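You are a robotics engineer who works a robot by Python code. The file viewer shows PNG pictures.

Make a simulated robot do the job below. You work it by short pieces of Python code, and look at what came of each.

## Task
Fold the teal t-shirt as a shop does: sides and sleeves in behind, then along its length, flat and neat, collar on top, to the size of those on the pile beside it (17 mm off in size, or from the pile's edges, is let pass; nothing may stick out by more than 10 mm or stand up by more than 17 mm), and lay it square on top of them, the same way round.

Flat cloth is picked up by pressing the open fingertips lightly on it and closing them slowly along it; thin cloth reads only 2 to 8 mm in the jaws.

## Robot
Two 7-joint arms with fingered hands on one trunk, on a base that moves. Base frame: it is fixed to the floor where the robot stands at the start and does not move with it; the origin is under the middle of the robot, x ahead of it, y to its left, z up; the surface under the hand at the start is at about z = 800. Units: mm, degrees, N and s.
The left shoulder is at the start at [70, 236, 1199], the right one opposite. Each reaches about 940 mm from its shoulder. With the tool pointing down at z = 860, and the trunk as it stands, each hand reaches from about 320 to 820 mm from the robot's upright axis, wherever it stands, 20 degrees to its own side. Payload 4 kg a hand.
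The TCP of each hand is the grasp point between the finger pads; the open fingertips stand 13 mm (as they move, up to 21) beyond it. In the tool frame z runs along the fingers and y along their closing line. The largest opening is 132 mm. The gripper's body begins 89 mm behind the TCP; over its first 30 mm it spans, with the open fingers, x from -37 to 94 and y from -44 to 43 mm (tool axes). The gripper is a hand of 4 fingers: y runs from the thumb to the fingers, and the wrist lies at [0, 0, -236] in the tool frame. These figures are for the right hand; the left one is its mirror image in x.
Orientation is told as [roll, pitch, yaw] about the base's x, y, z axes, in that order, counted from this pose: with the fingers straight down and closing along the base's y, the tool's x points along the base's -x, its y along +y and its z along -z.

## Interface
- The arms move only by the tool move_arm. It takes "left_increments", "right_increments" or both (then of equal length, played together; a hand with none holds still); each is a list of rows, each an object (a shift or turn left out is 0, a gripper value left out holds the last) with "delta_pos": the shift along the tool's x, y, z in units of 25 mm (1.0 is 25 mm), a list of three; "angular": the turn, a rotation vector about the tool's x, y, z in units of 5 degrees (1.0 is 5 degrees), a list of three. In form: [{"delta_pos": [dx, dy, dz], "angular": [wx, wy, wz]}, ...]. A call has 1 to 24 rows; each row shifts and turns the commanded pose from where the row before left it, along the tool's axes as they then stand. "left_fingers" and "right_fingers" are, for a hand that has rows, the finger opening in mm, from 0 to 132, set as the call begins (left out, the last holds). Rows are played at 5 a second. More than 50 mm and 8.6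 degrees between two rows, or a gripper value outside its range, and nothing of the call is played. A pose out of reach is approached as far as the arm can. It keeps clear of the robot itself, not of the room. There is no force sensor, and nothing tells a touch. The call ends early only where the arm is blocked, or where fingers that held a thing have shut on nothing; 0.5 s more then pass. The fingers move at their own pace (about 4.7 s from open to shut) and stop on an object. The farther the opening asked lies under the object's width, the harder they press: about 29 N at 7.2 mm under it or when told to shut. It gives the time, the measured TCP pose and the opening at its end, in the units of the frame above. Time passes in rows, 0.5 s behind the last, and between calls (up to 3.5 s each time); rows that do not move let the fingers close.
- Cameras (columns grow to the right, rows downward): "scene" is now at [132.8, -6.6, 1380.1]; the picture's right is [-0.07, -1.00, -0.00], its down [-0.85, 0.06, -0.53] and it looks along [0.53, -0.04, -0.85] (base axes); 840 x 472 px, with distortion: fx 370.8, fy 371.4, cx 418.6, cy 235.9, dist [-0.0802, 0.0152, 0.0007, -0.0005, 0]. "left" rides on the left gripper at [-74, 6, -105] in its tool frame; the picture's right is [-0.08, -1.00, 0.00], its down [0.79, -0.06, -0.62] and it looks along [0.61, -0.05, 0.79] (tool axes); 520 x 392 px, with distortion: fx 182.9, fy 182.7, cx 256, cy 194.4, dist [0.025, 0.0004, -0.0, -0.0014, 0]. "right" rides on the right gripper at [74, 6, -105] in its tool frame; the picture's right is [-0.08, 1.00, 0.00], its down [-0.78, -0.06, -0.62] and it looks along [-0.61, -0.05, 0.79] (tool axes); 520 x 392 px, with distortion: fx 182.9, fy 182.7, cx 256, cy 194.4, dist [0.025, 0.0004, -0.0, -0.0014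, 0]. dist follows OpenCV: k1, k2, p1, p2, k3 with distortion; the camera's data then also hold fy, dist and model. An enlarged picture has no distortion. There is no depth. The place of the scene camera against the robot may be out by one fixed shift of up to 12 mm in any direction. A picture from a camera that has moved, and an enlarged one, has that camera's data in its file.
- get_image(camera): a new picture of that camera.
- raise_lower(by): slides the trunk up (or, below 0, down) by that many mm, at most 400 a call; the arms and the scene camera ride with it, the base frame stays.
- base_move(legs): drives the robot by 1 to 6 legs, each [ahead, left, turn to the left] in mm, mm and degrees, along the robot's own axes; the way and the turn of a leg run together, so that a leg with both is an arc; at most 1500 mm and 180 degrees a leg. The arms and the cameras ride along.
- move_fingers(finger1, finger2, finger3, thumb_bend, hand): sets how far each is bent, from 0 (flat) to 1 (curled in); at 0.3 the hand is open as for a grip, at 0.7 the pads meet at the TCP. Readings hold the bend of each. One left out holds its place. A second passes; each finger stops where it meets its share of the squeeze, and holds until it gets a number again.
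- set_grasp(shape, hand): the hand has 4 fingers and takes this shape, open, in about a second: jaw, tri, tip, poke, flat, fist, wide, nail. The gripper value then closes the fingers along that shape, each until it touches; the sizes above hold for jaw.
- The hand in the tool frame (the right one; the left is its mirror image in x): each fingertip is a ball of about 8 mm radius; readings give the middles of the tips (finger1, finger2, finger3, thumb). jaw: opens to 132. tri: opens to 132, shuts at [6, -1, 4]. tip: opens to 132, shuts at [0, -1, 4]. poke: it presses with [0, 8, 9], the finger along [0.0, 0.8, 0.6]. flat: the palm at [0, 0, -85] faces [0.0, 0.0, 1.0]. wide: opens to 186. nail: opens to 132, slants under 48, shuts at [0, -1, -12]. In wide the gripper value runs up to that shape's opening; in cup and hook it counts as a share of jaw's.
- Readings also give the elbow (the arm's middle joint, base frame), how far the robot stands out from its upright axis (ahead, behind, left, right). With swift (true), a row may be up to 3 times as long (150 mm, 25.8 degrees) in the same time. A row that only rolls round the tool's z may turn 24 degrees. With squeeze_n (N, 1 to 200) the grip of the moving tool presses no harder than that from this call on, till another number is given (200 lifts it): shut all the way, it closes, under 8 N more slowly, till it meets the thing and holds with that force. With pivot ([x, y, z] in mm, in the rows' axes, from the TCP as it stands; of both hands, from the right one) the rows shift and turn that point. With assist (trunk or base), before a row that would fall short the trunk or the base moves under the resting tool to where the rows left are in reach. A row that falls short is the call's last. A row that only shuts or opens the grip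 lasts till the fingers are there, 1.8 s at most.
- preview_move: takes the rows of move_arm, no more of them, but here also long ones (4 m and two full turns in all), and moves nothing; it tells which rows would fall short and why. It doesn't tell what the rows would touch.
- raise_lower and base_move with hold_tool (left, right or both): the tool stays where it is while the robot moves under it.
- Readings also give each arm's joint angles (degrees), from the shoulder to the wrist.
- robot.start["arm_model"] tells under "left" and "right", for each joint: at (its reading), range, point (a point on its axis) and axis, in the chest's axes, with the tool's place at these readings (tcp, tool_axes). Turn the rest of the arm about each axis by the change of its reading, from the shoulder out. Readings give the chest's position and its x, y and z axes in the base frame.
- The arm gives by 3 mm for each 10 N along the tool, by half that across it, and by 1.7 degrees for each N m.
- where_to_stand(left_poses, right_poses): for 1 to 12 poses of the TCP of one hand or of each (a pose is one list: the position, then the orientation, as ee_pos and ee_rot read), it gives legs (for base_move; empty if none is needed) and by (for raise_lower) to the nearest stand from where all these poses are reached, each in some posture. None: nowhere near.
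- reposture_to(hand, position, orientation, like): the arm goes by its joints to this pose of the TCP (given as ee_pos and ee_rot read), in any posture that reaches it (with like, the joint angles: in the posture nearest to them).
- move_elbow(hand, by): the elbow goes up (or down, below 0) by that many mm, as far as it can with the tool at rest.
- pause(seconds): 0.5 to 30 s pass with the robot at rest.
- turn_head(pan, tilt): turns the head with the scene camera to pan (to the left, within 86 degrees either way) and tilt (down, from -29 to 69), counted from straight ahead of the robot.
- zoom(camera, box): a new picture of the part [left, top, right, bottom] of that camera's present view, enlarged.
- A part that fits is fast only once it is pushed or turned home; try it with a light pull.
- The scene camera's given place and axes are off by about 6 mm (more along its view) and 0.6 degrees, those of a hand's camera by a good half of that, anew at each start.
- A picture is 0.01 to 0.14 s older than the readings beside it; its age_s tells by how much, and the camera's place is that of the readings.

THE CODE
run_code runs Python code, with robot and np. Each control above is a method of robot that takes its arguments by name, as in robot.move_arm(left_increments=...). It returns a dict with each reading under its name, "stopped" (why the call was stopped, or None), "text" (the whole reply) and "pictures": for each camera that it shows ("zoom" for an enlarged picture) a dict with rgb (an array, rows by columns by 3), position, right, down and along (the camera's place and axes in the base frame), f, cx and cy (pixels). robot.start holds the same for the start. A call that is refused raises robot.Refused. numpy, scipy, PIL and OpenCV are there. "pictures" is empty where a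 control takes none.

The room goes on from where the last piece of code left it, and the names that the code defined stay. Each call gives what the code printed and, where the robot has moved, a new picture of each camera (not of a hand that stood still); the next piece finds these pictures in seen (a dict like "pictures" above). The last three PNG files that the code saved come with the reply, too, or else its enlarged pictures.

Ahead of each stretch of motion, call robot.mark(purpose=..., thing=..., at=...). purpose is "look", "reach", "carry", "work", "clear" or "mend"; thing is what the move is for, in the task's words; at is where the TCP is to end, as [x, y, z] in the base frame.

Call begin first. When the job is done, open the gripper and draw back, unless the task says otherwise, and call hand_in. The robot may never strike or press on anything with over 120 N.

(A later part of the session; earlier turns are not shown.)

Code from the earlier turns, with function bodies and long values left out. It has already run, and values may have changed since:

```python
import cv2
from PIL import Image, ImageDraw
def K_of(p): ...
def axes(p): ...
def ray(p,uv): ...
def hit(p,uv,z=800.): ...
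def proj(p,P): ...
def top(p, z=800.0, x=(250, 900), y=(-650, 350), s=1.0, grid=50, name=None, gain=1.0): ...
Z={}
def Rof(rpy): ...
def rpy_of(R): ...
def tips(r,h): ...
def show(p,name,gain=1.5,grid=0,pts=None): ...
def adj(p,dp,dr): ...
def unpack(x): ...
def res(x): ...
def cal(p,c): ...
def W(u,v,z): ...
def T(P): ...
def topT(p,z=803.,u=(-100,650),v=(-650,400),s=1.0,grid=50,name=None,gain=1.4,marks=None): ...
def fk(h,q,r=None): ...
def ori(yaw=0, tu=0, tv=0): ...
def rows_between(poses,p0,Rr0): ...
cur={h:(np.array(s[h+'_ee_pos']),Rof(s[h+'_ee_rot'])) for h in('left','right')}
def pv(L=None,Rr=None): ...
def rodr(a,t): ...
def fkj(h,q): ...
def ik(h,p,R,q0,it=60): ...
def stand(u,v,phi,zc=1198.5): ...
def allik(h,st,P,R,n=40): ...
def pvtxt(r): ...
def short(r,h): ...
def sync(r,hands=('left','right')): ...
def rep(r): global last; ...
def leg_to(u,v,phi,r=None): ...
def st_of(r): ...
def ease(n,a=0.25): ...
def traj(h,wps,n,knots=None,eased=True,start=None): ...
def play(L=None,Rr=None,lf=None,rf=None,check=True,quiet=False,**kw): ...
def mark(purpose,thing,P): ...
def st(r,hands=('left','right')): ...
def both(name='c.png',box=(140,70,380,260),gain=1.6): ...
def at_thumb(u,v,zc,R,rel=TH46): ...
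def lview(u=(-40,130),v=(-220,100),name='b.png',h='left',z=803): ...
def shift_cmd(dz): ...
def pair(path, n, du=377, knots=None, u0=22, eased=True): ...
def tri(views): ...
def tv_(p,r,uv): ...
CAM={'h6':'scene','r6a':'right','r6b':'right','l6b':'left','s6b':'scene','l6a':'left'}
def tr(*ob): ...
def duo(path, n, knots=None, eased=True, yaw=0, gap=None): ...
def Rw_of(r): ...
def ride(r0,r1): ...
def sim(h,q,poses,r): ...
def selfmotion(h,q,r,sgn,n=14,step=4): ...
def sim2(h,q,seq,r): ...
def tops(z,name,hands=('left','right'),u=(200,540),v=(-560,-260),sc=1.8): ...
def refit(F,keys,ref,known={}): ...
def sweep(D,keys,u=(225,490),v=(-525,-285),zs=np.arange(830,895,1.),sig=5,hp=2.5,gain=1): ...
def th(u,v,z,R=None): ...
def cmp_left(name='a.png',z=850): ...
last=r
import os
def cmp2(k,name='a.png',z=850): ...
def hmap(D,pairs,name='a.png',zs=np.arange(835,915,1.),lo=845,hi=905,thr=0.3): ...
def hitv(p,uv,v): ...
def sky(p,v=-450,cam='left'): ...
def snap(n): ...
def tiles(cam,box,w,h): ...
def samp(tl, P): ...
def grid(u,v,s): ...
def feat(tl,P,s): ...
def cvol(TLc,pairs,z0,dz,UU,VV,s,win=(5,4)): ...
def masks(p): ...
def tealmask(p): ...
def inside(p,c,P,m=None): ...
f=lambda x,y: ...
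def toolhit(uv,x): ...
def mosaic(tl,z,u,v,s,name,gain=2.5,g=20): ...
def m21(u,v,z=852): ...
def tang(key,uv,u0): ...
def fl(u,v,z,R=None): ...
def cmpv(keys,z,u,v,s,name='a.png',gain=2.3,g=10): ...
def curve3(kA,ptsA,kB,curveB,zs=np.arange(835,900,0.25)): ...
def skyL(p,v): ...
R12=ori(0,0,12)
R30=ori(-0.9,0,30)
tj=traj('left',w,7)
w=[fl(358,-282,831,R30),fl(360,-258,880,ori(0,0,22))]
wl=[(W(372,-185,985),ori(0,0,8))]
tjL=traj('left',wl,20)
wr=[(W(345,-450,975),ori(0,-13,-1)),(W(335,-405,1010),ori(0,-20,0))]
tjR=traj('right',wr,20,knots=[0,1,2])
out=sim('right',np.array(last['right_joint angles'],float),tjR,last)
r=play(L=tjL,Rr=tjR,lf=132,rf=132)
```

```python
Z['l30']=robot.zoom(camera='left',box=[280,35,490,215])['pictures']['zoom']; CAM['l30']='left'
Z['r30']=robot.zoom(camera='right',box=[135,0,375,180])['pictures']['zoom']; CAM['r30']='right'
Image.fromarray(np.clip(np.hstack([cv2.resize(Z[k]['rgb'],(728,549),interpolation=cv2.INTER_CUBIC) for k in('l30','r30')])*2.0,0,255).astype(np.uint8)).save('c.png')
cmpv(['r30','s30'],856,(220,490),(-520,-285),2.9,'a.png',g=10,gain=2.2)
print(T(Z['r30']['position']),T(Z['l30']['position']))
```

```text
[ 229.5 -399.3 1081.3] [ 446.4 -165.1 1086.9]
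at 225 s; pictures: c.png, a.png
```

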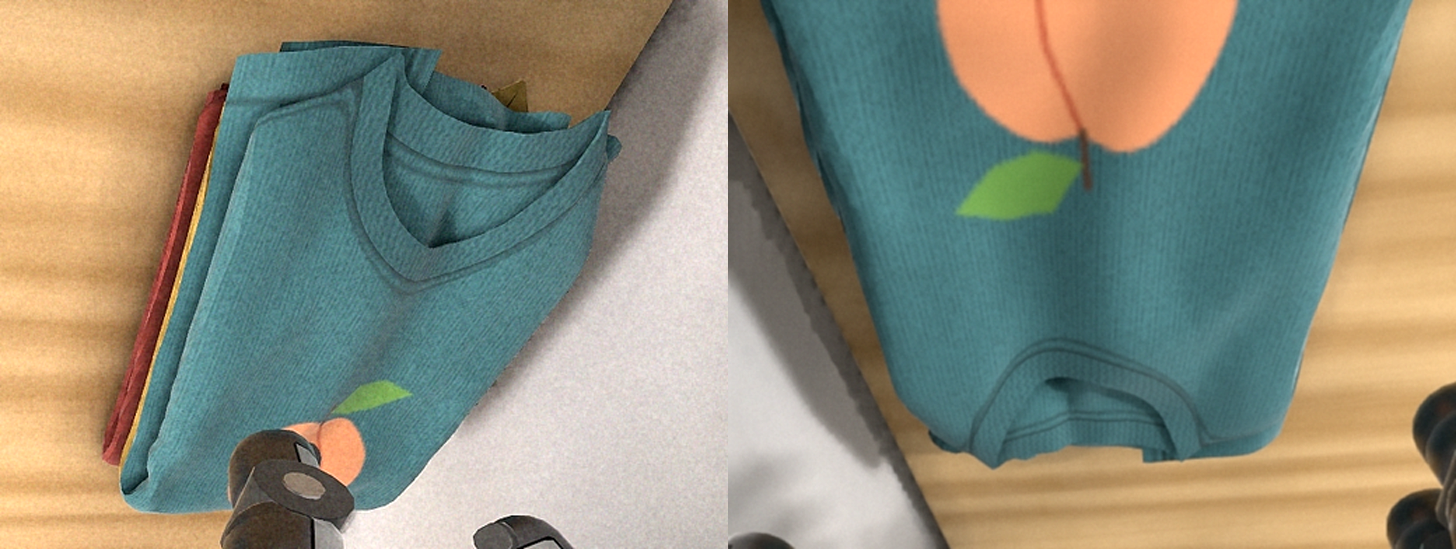

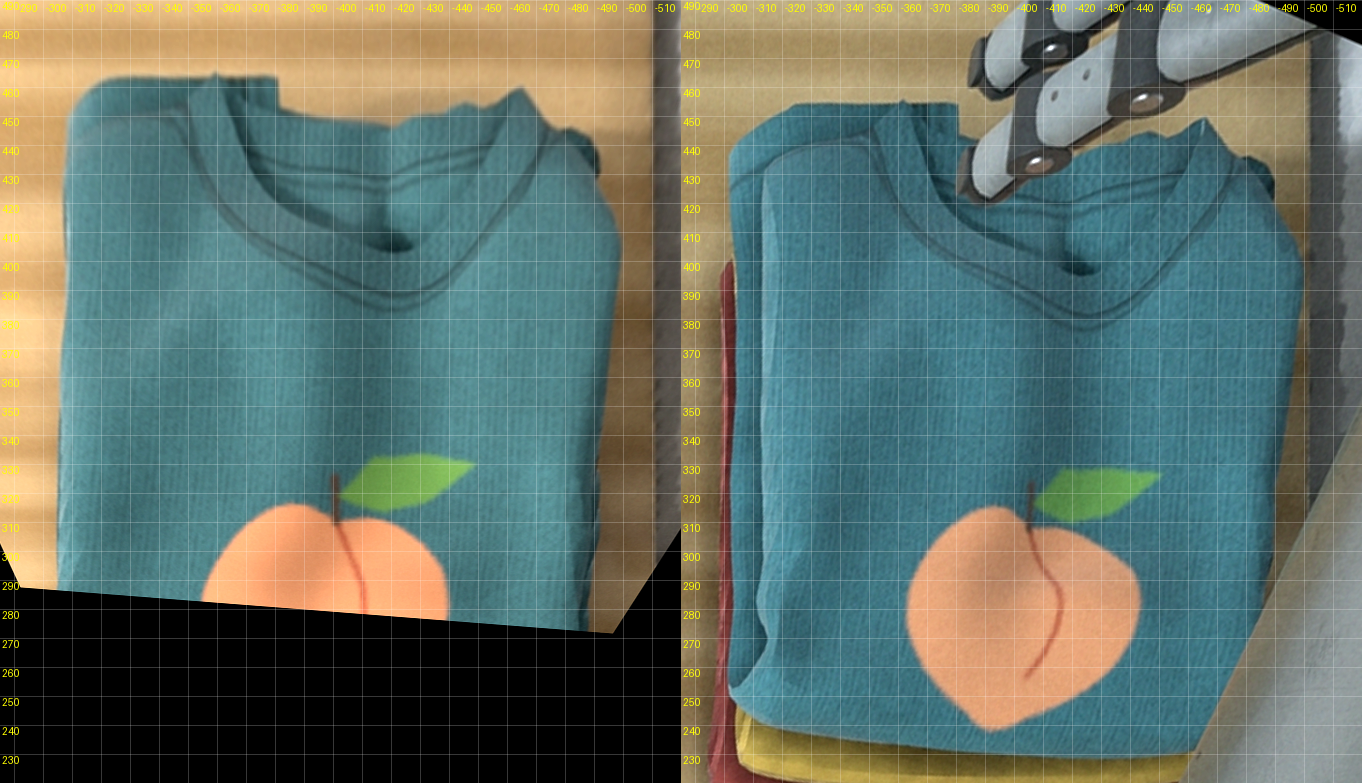

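```python
tl=[cal(p,'right') for p in tiles('right',(140,0,228,165),88,66)+tiles('right',(290,0,378,165),88,66)]
mosaic(tl,850,(270,475),(-325,-290),5.5,'t1.png',gain=2.2,g=5)
mosaic(tl,850,(270,475),(-510,-470),5.5,'t2.png',gain=2.8,g=5)
tls=[cal(p,'scene') for p in tiles('scene',(385,135,525,238),140,79)]
mosaic(tls,842,(235,440),(-330,-290),5.5,'t3.png',gain=2.4,g=5)
tll=[cal(p,'left') for p in tiles('left',(285,40,373,210),88,66)]
mosaic(tll,842,(255,460),(-340,-280),5.5,'t4.png',gain=2.4,g=5)
Image.fromarray(np.hstack([np.array(Image.open(f't{i}.png')) for i in(1,2,3,4)])).save('a.png')
for i in(1,2,3,4): os.remove(f't{i}.png')
for k in('pile_r','r1_pile','r2_pile','p7','pile_s','s1_pile'): print(k,CAM.get(k),T(Z[k]['position']).round(),Z[k]['f'])
```

```text
pile_r right [ 126. -271. 1171.] 575.1
r1_pile None [ 138.   15. 1322.] 568.6
r2_pile right [ 331. -212. 1073.] 456.0
p7 scene [-167.  -73. 1638.] 1394.1
pile_s scene [-232.  -19. 1380.] 1570.9
s1_pile scene [-285.  131. 1530.] 1234.8
at 225 s; pictures: a.png
```

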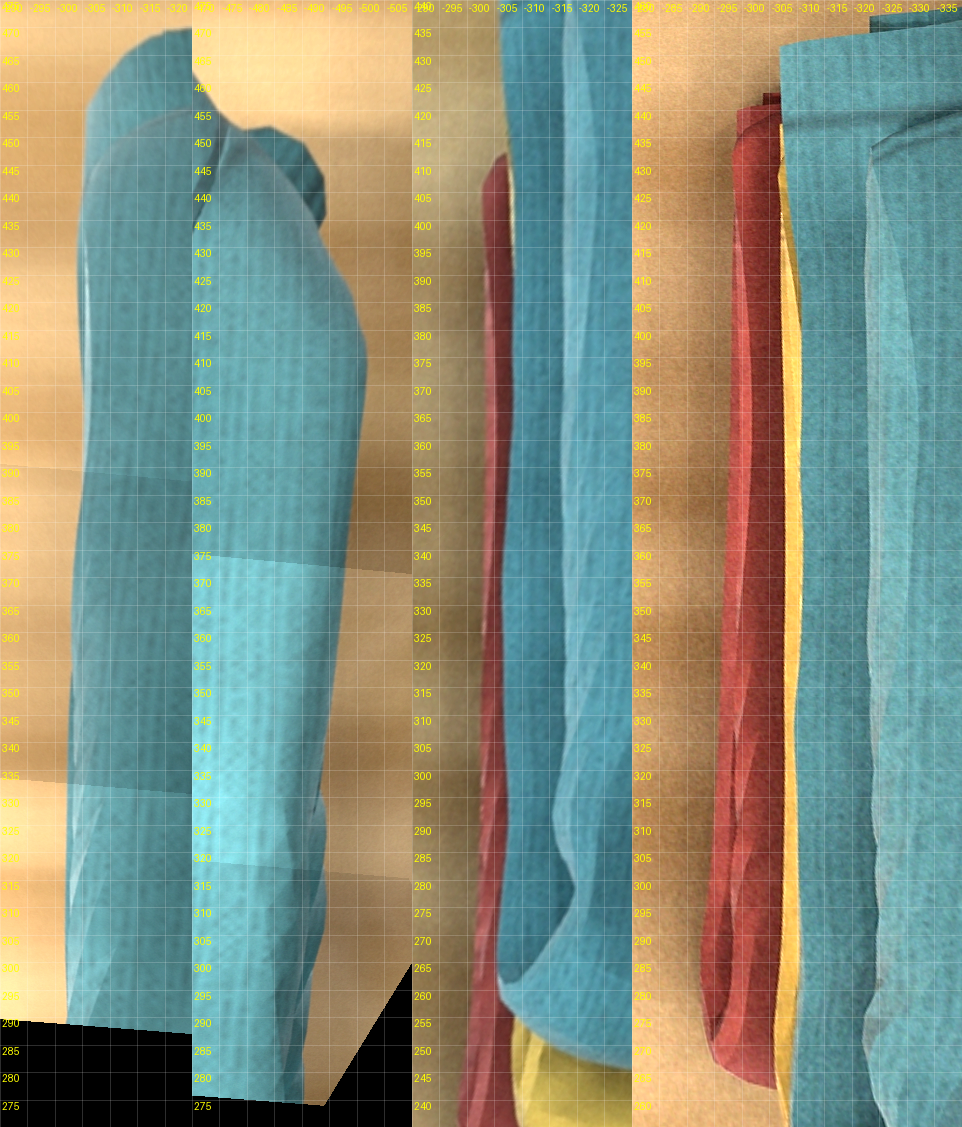

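```python
mark('mend','teal t-shirt',fl(416,-290,854.5)[0])
r=robot.move_fingers(finger1=0.68,finger2=0.68,finger3=0.68,thumb_bend=0.1,hand='left'); last=r
w=[(W(395,-245,940),ori(0,0,16)),fl(414,-276,875,ori(0,0,25)),fl(416,-290,854.5)]
tjL=traj('left',w,20,knots=[0,1.6,3,4])
tjR=traj('right',[(W(340,-440,1005),ori(0,-19,0))],20)
r=play(L=tjL,Rr=tjR)
st(r,('left',)); print(T(tips(r,'left')))
Z['l31']=robot.zoom(camera='left',box=[150,30,420,250])['pictures']['zoom']; CAM['l31']='left'; show(Z['l31'],'c.png',2.0)
Z['s31']=robot.zoom(camera='scene',box=[380,122,520,242])['pictures']['zoom']; CAM['s31']='scene'
Z['r31']=robot.zoom(camera='right',box=[160,0,400,180])['pictures']['zoom']; CAM['r31']='right'
cmpv(['l22','l31'],842,(340,480),(-390,-275),5)
```

```text
t 231.1 base T [-235.  -69.] -20.3 chest z 1286.4 out [770.0, 290.0, 380.0, 300.0]
 left: T [ 415.9 -298.   863.2] err [-0.1 -0.6 -1. ] rot [-26.9   0.1  -0.3] w 95.8 elb [ 254.   62. 1253.] q [  86.   14. -114.   61.  -40.   17. -105.]
 right: T [ 340.6 -440.2 1002.7] err [ 0.6 -0.2 -2.3] rot [  0.1 -18.8   0.3] w 131.6 elb [ -20. -342. 1026.] q [  36.   -9.    1.   94.   -6. -111. -102.]
  left cmd z 864.2 err [-0.1 -0.6 -1. ] tipz [845.6 845.5 844.9 906.2] rel [ 12.5   4.4  11.8   4.9  12.1   5.4 -95.4  -8.8] bend [0.68, 0.68, 0.68, 0.25] w 95.8 rot [-26.9   0.1  -0.3]
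[[ 438.3 -288.9  853.6]
 [ 415.8 -289.6  853.5]
 [ 393.6 -289.5  852.9]
 [ 415.  -379.   914.2]]
at 231 s; pictures: scene, right, left, c.png, a.png
```

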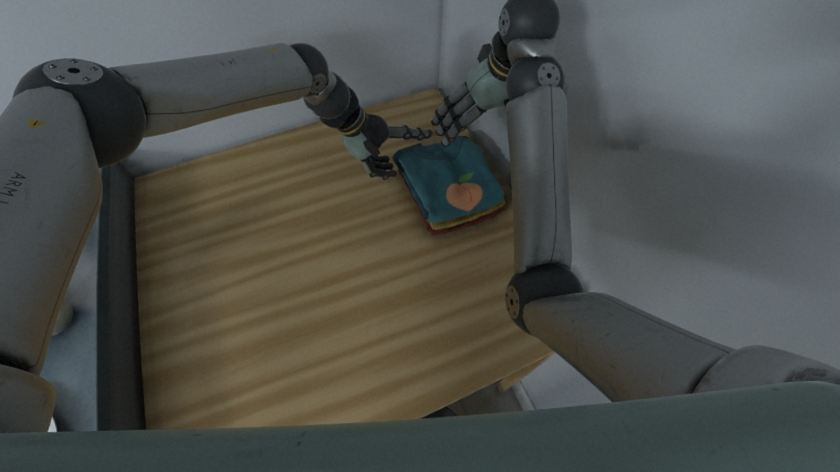

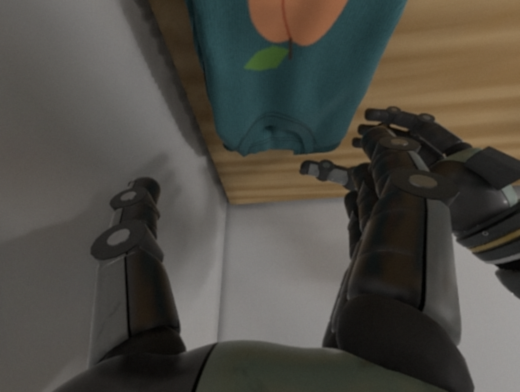

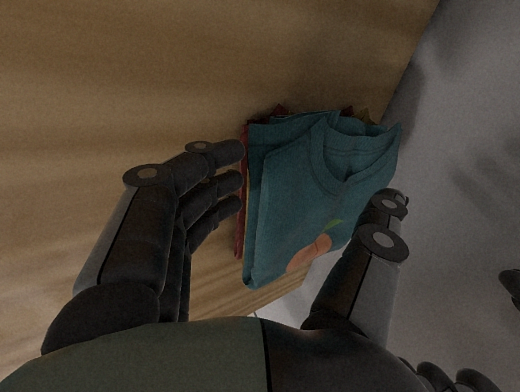

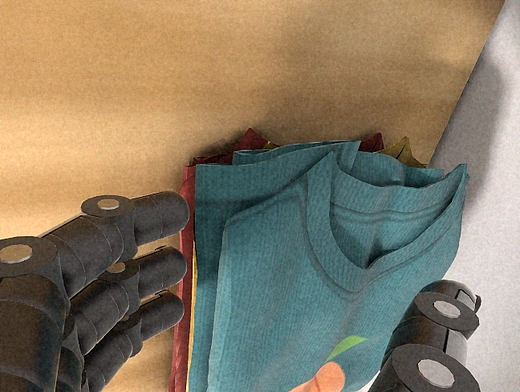

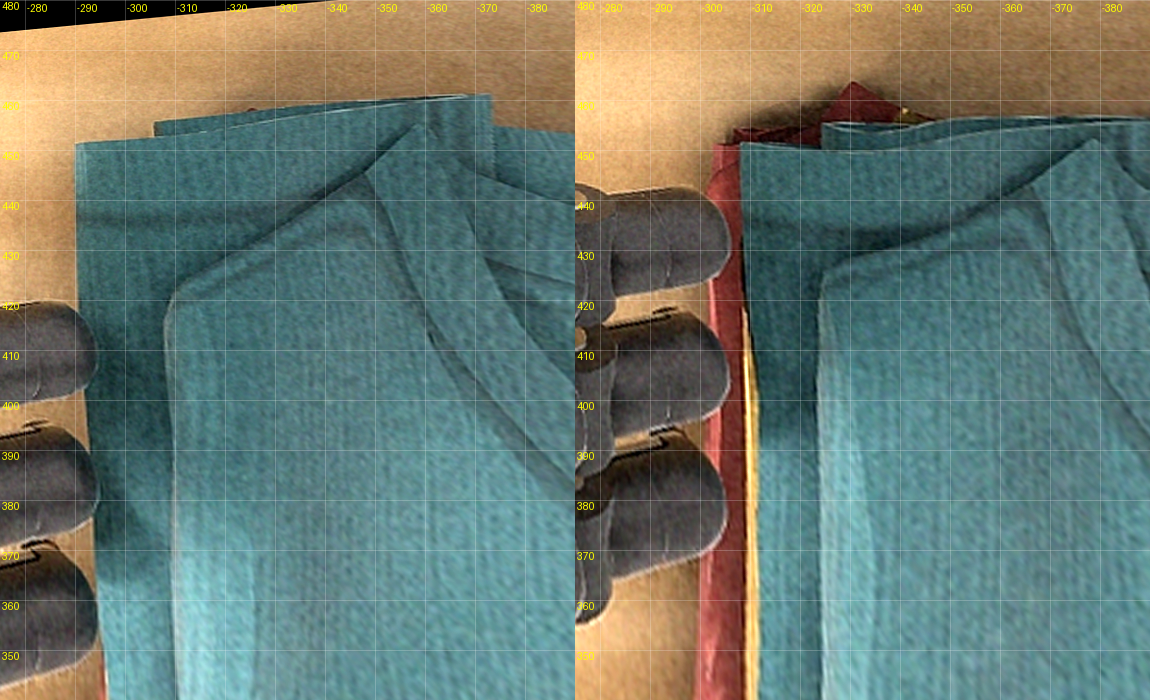

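```python
w=[fl(414,-312,854),fl(414,-333,853.5)]
tj=traj('left',w,10,knots=[0,1,2.2])
mark('mend','teal t-shirt',w[-1][0])
r=play(L=tj)
st(r,('left',)); print(T(tips(r,'left')))
Z['l32']=robot.zoom(camera='left',box=[150,30,420,250])['pictures']['zoom']; CAM['l32']='left'
Z['s32']=robot.zoom(camera='scene',box=[380,122,520,242])['pictures']['zoom']; CAM['s32']='scene'
Z['r32']=robot.zoom(camera='right',box=[160,0,400,180])['pictures']['zoom']; CAM['r32']='right'
cmpv(['l31','l32'],842,(340,480),(-410,-285),4.6)
cmpv(['s31','s32'],850,(220,480),(-510,-285),2.8,'b.png',g=20)
cmpv(['r31','r32'],856,(270,480),(-510,-285),2.8,'c.png',g=20)
```

```text
t 233.3 base T [-235.  -69.] -20.3 chest z 1286.4 out [780.0, 290.0, 330.0, 300.0]
 left: T [ 414.3 -341.6  862.2] err [ 0.3 -1.2 -1. ] rot [-26.9   0.1  -0.3] w 95.8 elb [ 241.   15. 1245.] q [  85.    6. -115.   51.  -40.   20. -104.]
 right: T [ 340.4 -440.3 1002.6] err [ 0.4 -0.3 -2.4] rot [  0.1 -18.8   0.3] w 131.6 elb [ -20. -342. 1026.] q [  36.   -9.    1.   94.   -6. -111. -102.]
  left cmd z 863.2 err [ 0.3 -1.2 -1. ] tipz [844.6 844.5 843.9 905.2] rel [ 12.5   4.4  11.8   4.9  12.1   5.4 -95.4  -8.8] bend [0.68, 0.68, 0.68, 0.25] w 95.8 rot [-26.9   0.1  -0.3]
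[[ 436.7 -332.6  852.6]
 [ 414.2 -333.3  852.5]
 [ 392.  -333.2  851.9]
 [ 413.4 -422.7  913.2]]
at 233 s; pictures: scene, left, a.png, b.png, c.png
```

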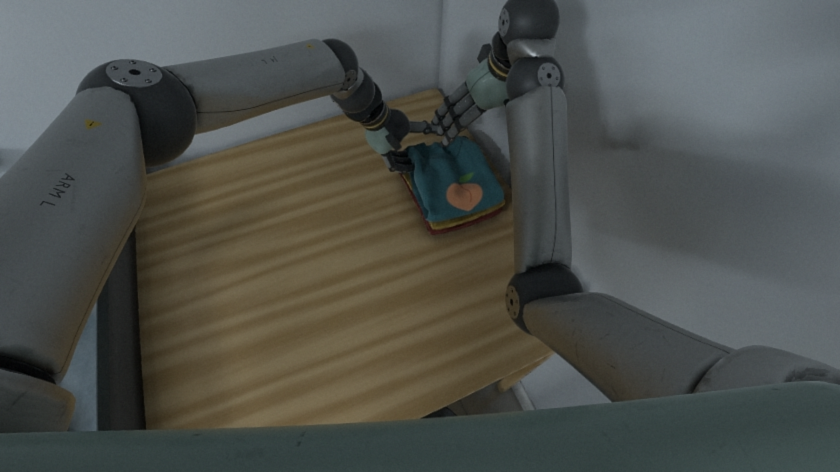

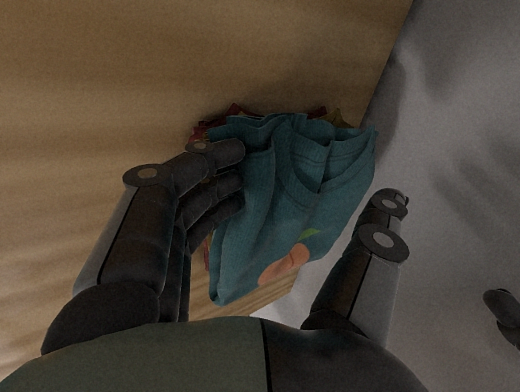

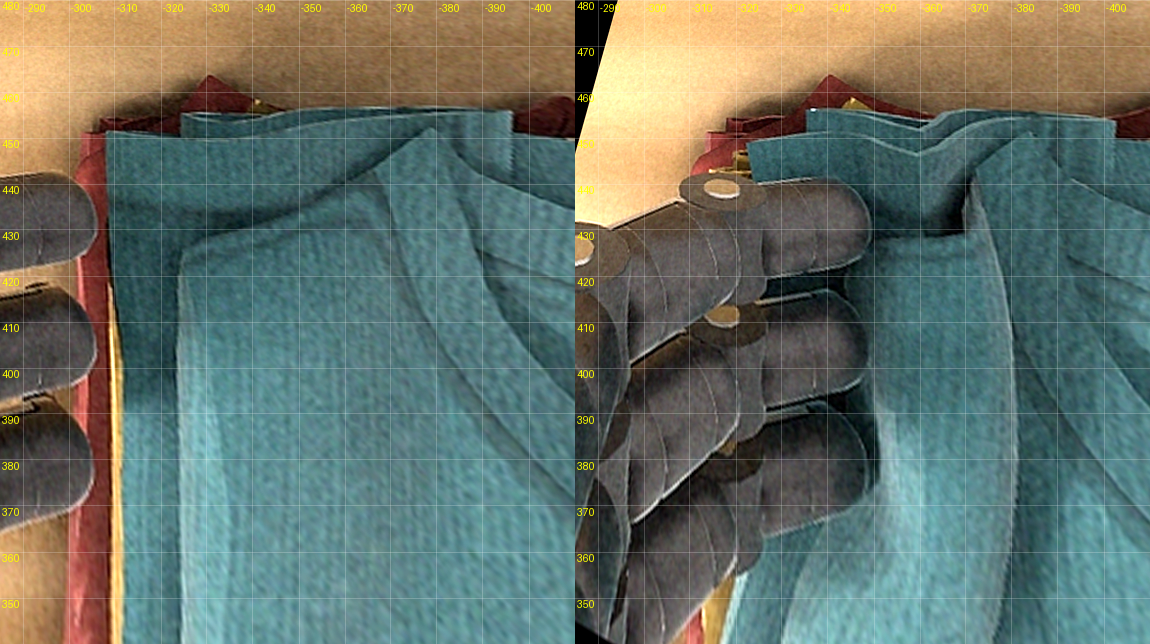

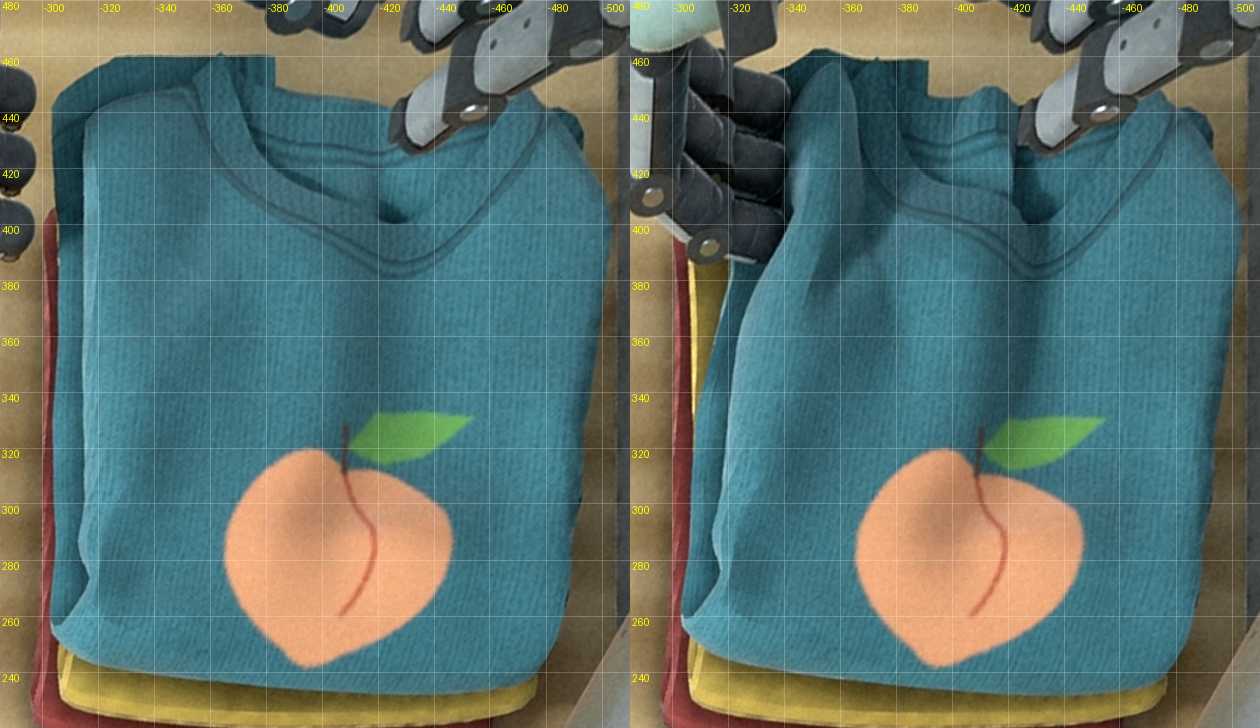

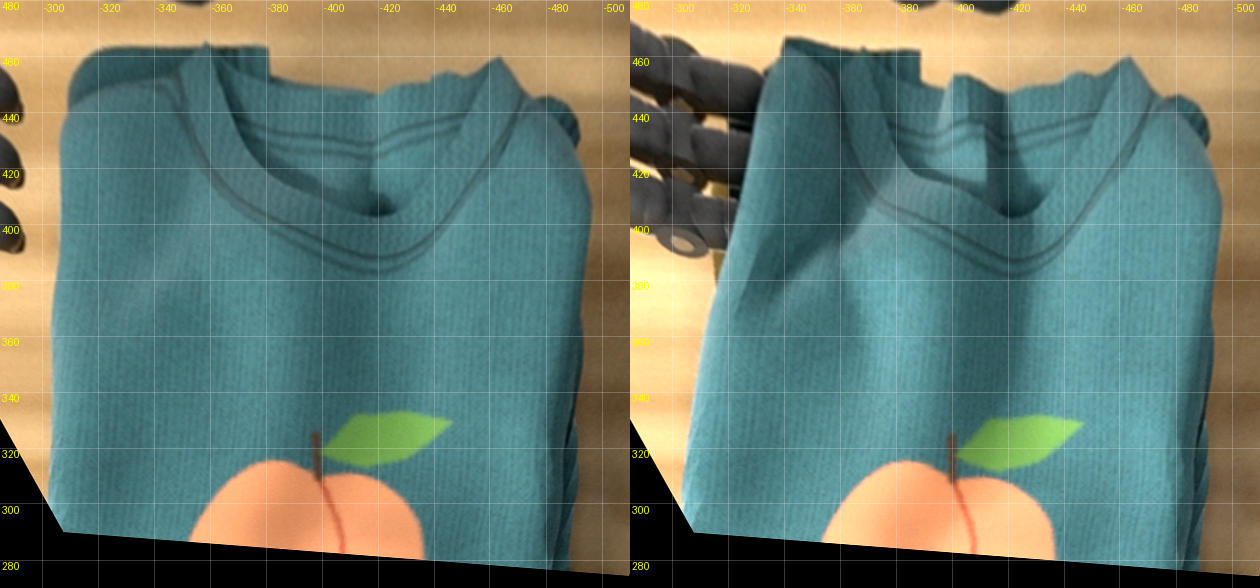

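```python
w=[fl(414,-332,861),fl(414,-312,865),fl(408,-292,868),fl(355,-284,862),fl(303,-291,854.5)]
tj=traj('left',w,19,knots=[0,1,2,2.8,4,5.4])
mark('mend','teal t-shirt',w[-1][0])
r=play(L=tj)
st(r,('left',)); print(T(tips(r,'left')))
Z['l33']=robot.zoom(camera='left',box=[150,0,450,260])['pictures']['zoom']; CAM['l33']='left'; show(Z['l33'],'a.png',2.0)
Z['s33']=robot.zoom(camera='scene',box=[380,122,520,242])['pictures']['zoom']; CAM['s33']='scene'
Z['r33']=robot.zoom(camera='right',box=[160,0,400,180])['pictures']['zoom']; CAM['r33']='right'
cmpv(['s31','s33'],850,(220,480),(-510,-285),2.8,'b.png',g=20)
cmpv(['r31','r33'],856,(270,480),(-510,-285),2.8,'c.png',g=20)
```

```text
t 237.4 base T [-235.  -69.] -20.3 chest z 1286.2 out [710.0, 290.0, 410.0, 300.0]
 left: T [ 302.7 -298.6  862.9] err [-0.3 -0.2 -1.3] rot [-26.9   0.   -0.2] w 95.6 elb [ 260.  101. 1258.] q [  87.   21. -112.   88.  -40.   -0.  -93.]
 right: T [ 340.5 -440.3 1002.7] err [ 0.5 -0.3 -2.3] rot [  0.1 -18.8   0.3] w 131.6 elb [ -20. -342. 1026.] q [  36.   -9.    1.   94.   -6. -111. -102.]
  left cmd z 864.2 err [-0.3 -0.2 -1.3] tipz [845.3 845.2 844.6 905.9] rel [ 12.5   4.4  11.8   4.9  12.1   5.4 -95.4  -8.8] bend [0.68, 0.68, 0.68, 0.26] w 95.6 rot [-26.9   0.   -0.2]
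[[ 325.  -289.5  853.3]
 [ 302.5 -290.3  853.2]
 [ 280.3 -290.2  852.6]
 [ 301.8 -379.7  913.9]]
at 237 s; pictures: scene, left, a.png, b.png, c.png
```

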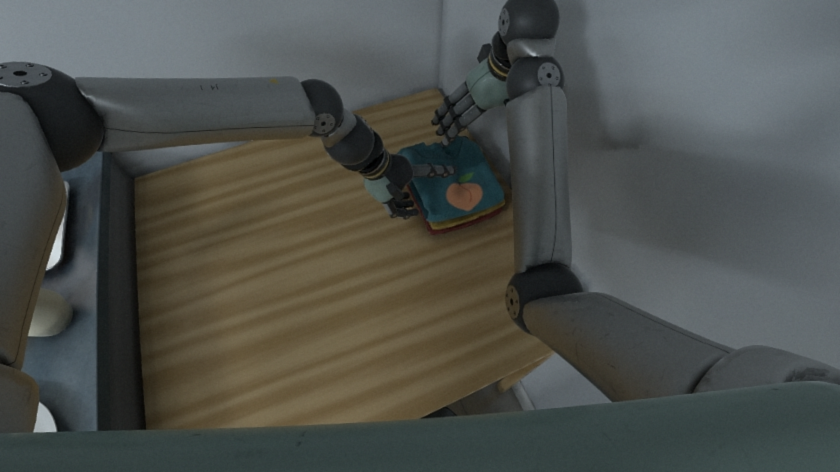

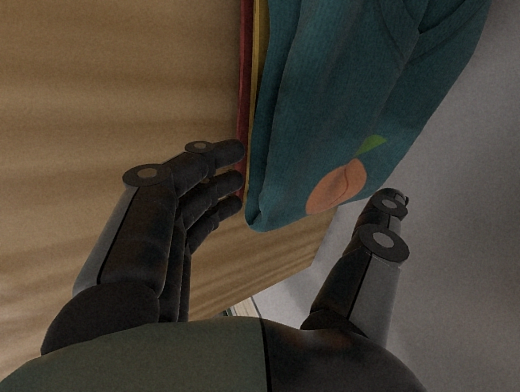

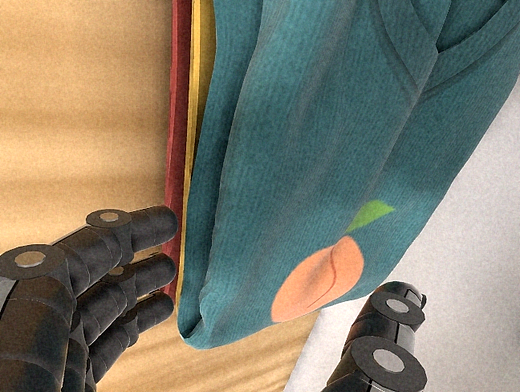

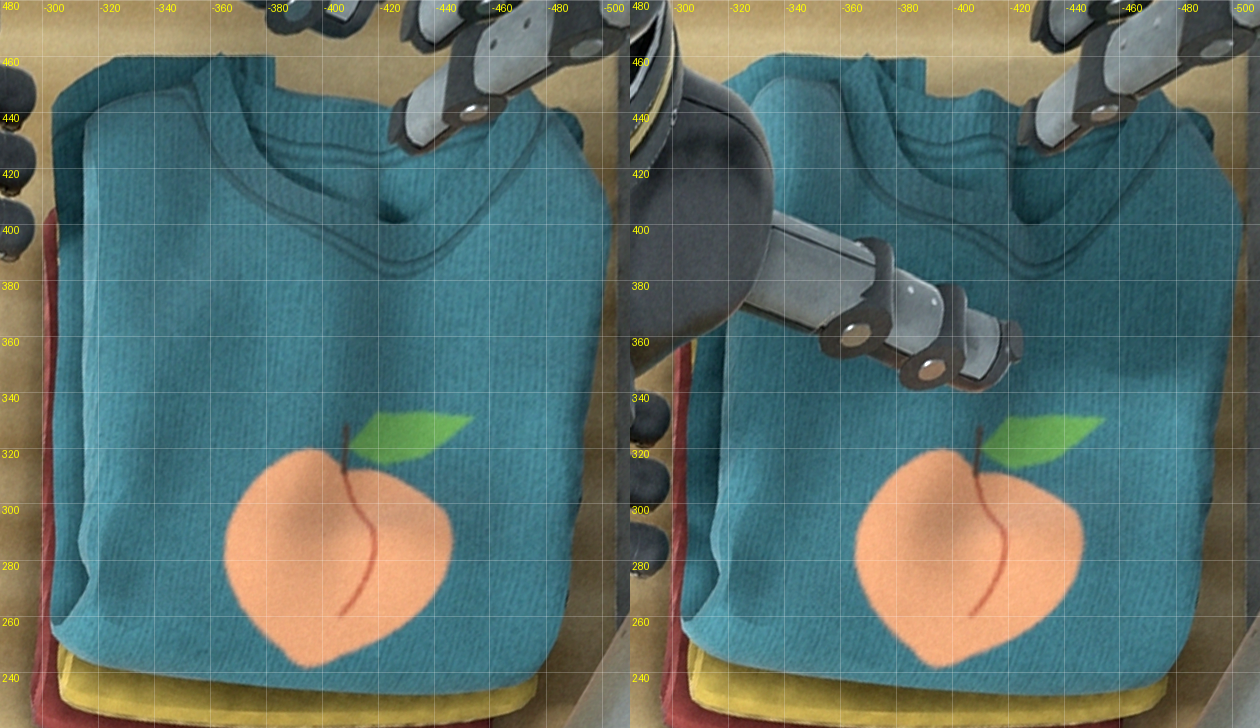

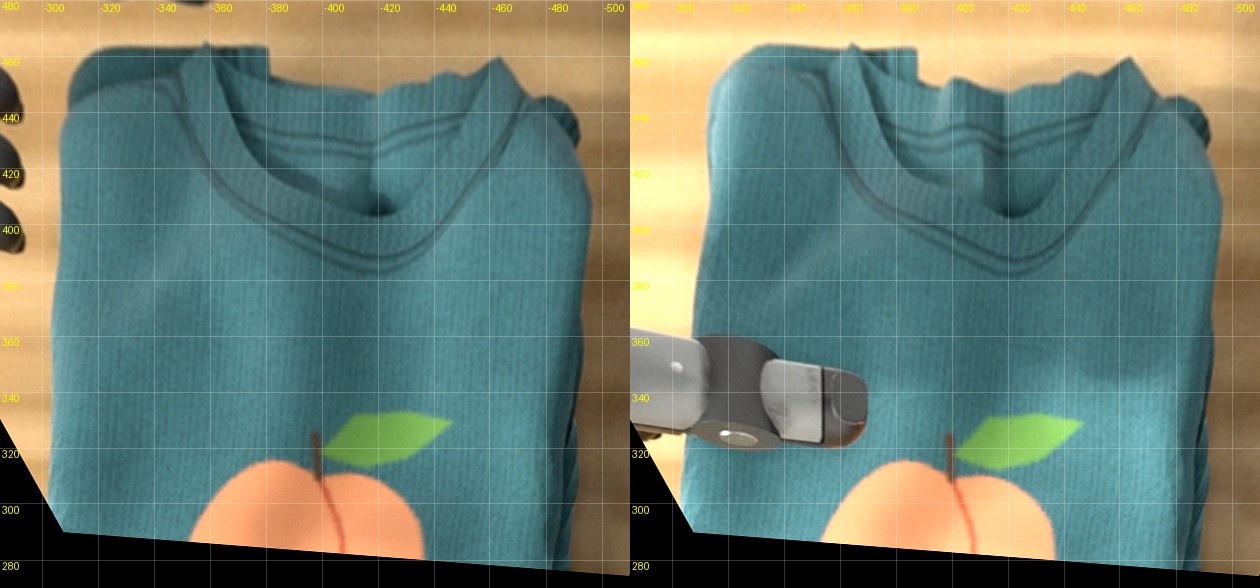

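```python
w=[fl(296,-309,854.3),fl(296,-328,854)]
tj=traj('left',w,9,knots=[0,1,2.2])
mark('mend','teal t-shirt',w[-1][0])
r=play(L=tj)
st(r,('left',)); print(T(tips(r,'left')))
Z['l34']=robot.zoom(camera='left',box=[150,0,450,260])['pictures']['zoom']; CAM['l34']='left'; show(Z['l34'],'a.png',2.0)
Z['s34']=robot.zoom(camera='scene',box=[380,122,520,242])['pictures']['zoom']; CAM['s34']='scene'
Z['r34']=robot.zoom(camera='right',box=[160,0,400,180])['pictures']['zoom']; CAM['r34']='right'
cmpv(['s33','s34'],850,(210,480),(-510,-285),2.8,'b.png',g=20)
```

```text
t 239.5 base T [-235.  -69.] -20.3 chest z 1286.2 out [710.0, 290.0, 380.0, 300.0]
 left: T [ 296.1 -336.   862.9] err [ 0.1 -0.6 -0.8] rot [-26.9   0.   -0.2] w 95.8 elb [ 255.   66. 1254.] q [  86.   15. -111.   82.  -41.    0.  -92.]
 right: T [ 340.4 -440.3 1002.6] err [ 0.4 -0.3 -2.4] rot [  0.1 -18.8   0.3] w 131.6 elb [ -20. -342. 1026.] q [  36.   -9.    1.   94.   -6. -111. -102.]
  left cmd z 863.7 err [ 0.1 -0.6 -0.8] tipz [845.3 845.2 844.6 905.9] rel [ 12.5   4.4  11.8   4.9  12.1   5.4 -95.4  -8.8] bend [0.68, 0.68, 0.68, 0.26] w 95.8 rot [-26.9   0.   -0.2]
[[ 318.4 -326.9  853.3]
 [ 295.9 -327.7  853.2]
 [ 273.7 -327.6  852.6]
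 [ 295.2 -417.1  913.9]]
at 240 s; pictures: scene, left, a.png, b.png
```

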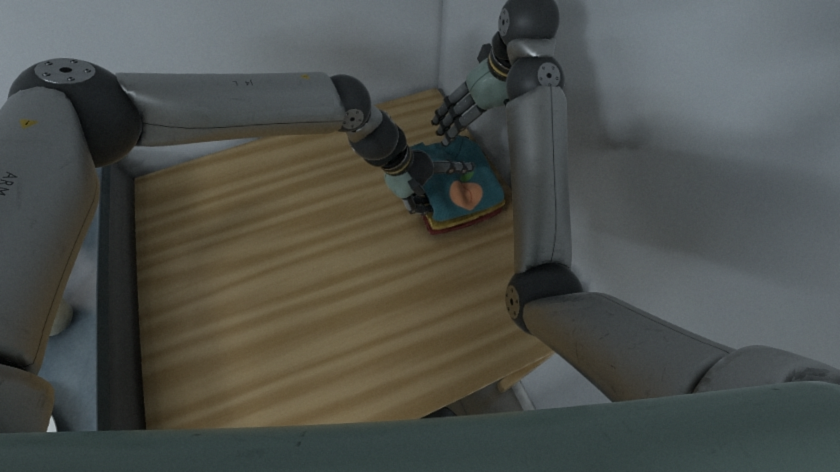

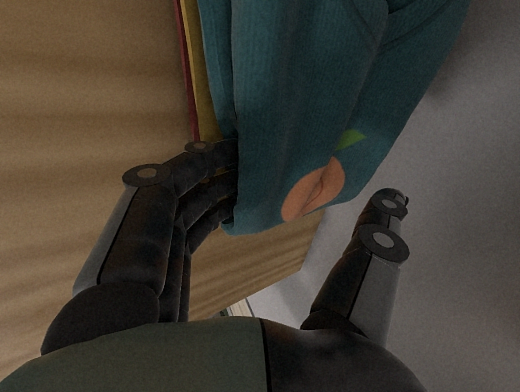

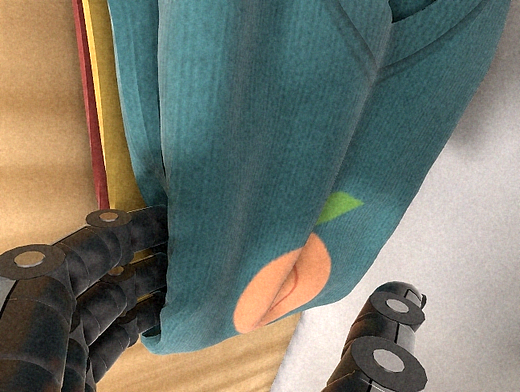

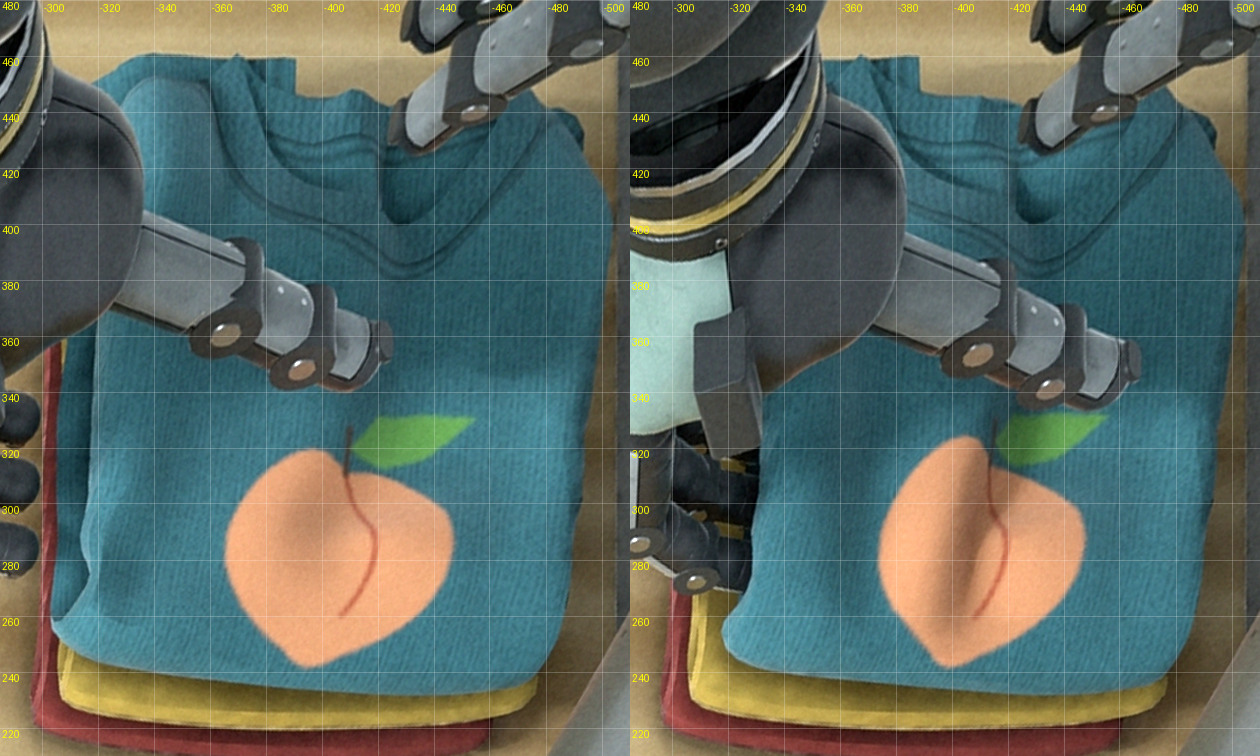

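```python
w=[fl(297,-326,861),fl(298,-308,864),fl(305,-290,872),fl(350,-292,905,ori(0,0,17)),fl(378,-296,915,R12)]
tj=traj('left',w,17,knots=[0,1,2,2.8,4.2,5.2])
mark('mend','teal t-shirt',w[-1][0])
r=play(L=tj)
st(r,('left',)); print(T(tips(r,'left')))
Z['l35']=robot.zoom(camera='left',box=[200,10,470,245])['pictures']['zoom']; CAM['l35']='left'
Z['s35']=robot.zoom(camera='scene',box=[380,122,520,242])['pictures']['zoom']; CAM['s35']='scene'
Z['r35']=robot.zoom(camera='right',box=[160,0,400,180])['pictures']['zoom']; CAM['r35']='right'
Image.fromarray(np.clip(cv2.resize(Z['l35']['rgb'],None,fx=1.8,fy=1.8,interpolation=cv2.INTER_CUBIC)*2.0,0,255).astype(np.uint8)).save('a.png')
cmpv(['s31','s35'],850,(210,480),(-510,-285),2.8,'b.png',g=20)
cmpv(['r31','r35'],856,(270,480),(-510,-285),2.8,'c.png',g=20)
```

```text
t 243.3 base T [-235.  -69.] -20.3 chest z 1286.2 out [750.0, 290.0, 320.0, 300.0]
 left: T [ 377.9 -307.1  921.9] err [-0.1 -1.5 -0.6] rot [-12.   -0.2  -0.1] w 95.8 elb [ 239.    4. 1309.] q [  96.    4. -116.   61.  -58.   19.  -98.]
 right: T [ 340.4 -440.5 1002.6] err [ 0.4 -0.5 -2.4] rot [  0.1 -18.8   0.2] w 131.6 elb [ -20. -342. 1026.] q [  36.   -9.    1.   94.   -6. -111. -102.]
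  left cmd z 922.5 err [-0.1 -1.5 -0.6] tipz [907.1 906.7 906.  942.3] rel [ 12.5   4.4  11.8   4.9  12.1   5.4 -95.4  -8.8] bend [0.68, 0.68, 0.68, 0.26] w 95.8 rot [-12.   -0.2  -0.1]
[[ 400.2 -295.9  915.1]
 [ 377.7 -296.6  914.7]
 [ 355.5 -296.4  914. ]
 [ 377.  -398.6  950.3]]
at 243 s; pictures: scene, left, a.png, b.png, c.png
```

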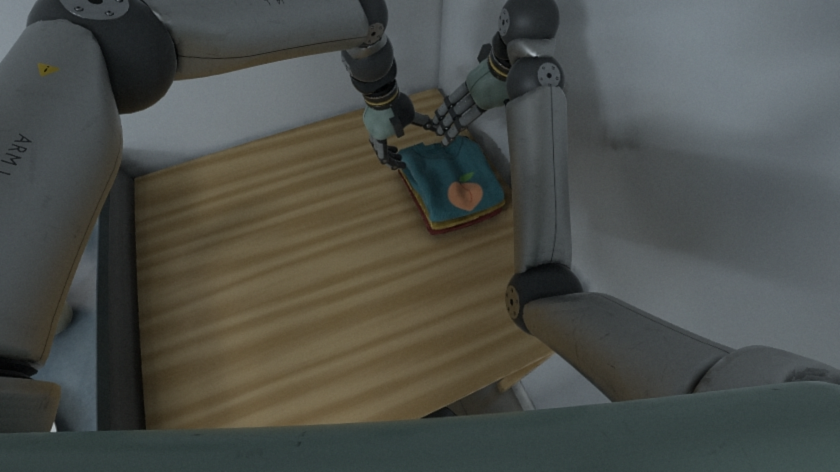

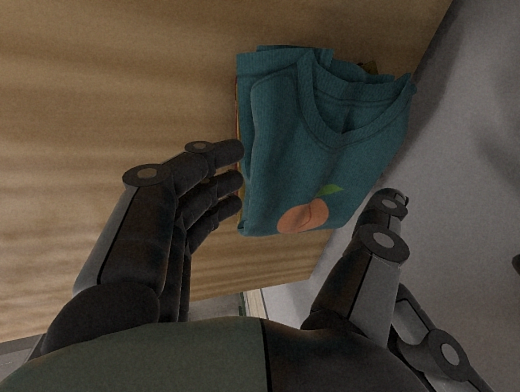

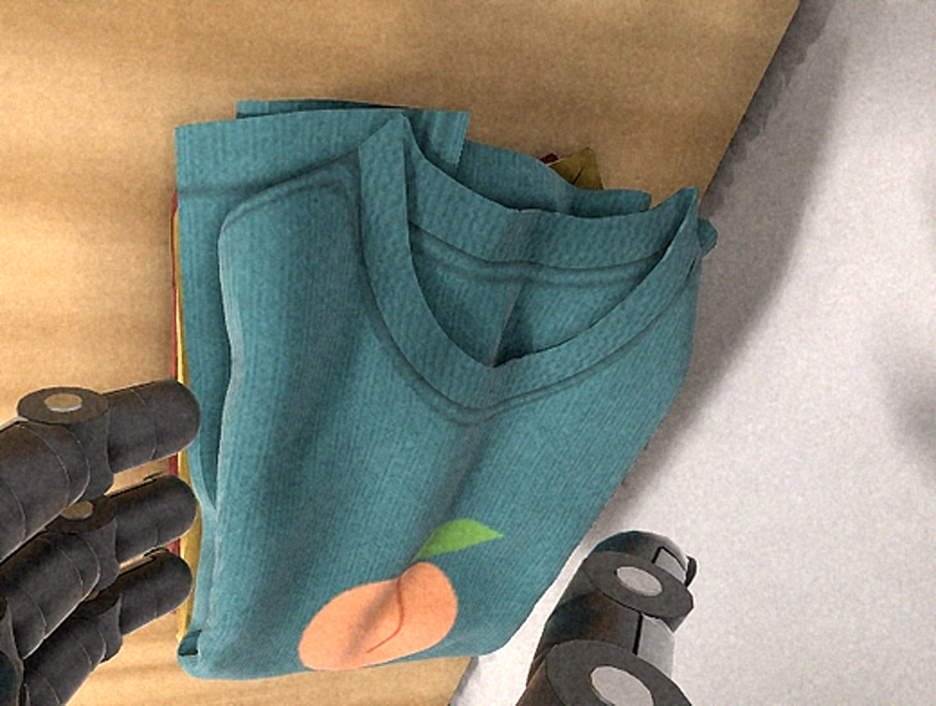

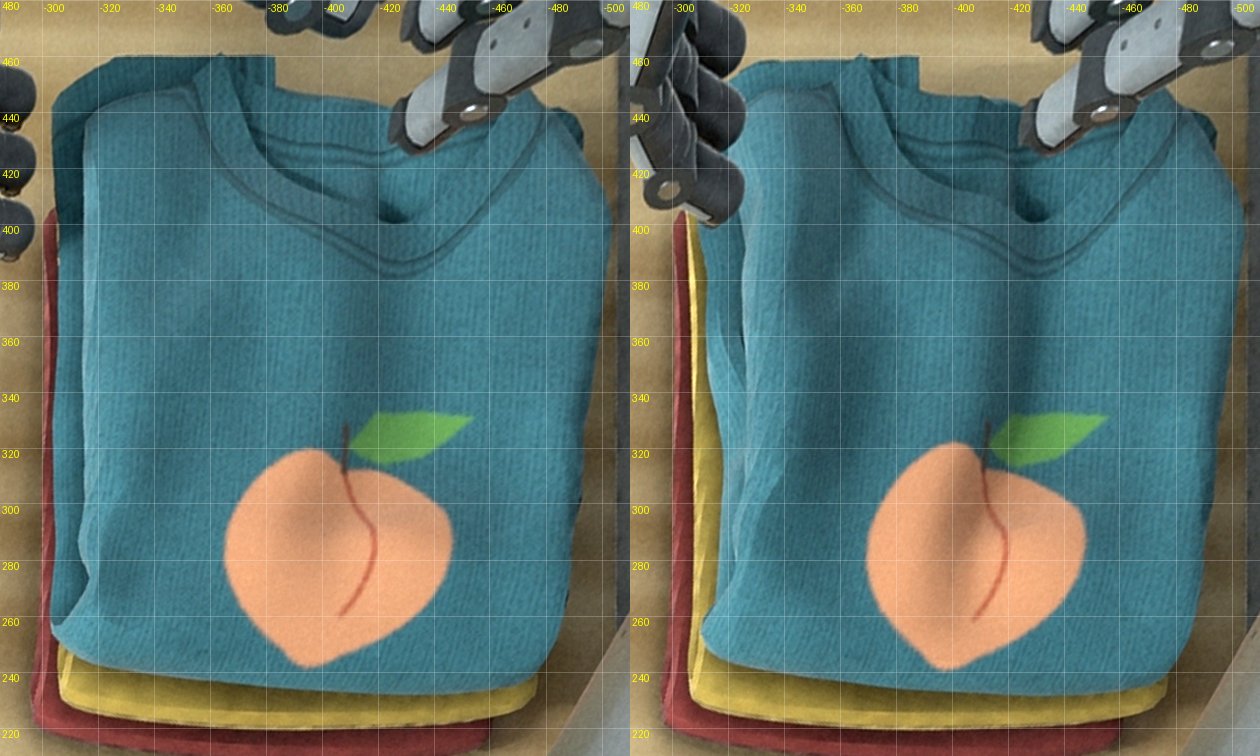

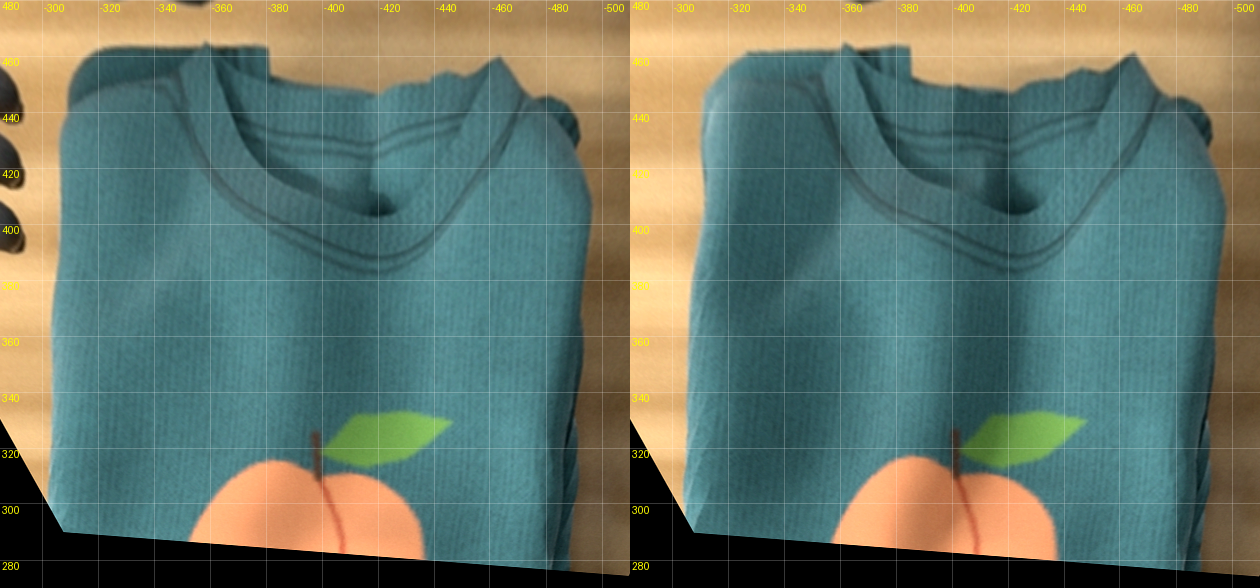

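```python
tl=[cal(p,'left') for p in tiles('left',(215,35,335,245),100,75)]
mosaic(tl,843,(220,470),(-400,-290),3.8,'t1.png',gain=2.2,g=10)
topT(cal(Z['l31'],'left'),z=843,u=(220,470),v=(-400,-290),s=3.8,grid=10,name='t2.png',gain=2.2)
Image.fromarray(np.hstack([np.array(Image.open(f't{i}.png')) for i in(2,1)])).save('a.png'); os.remove('t1.png'); os.remove('t2.png')
print(np.arange(290,431,20))
for k in('r31','r33','r35'): print(k,skyL(Z[k],-322))
Z['s35z']=robot.zoom(camera='scene',box=[395,165,505,235])['pictures']['zoom']; CAM['s35z']='scene'; show(Z['s35z'],'s.png',2.2,grid=50)
Z['l35z']=robot.zoom(camera='left',box=[232,155,362,245])['pictures']['zoom']; CAM['l35z']='left'; show(Z['l35z'],'b.png',2.2,grid=50)
```

```text
[290 310 330 350 370 390 410 430]
r31 [889. 887. 886. 887. 883. 882. 880. 876.]
r33 [887. 885. 883. 881. 877. 872. 870. 870.]
r35 [886. 884. 884. 882. 879. 874. 875. 869.]
at 243 s; pictures: a.png, s.png, b.png
```

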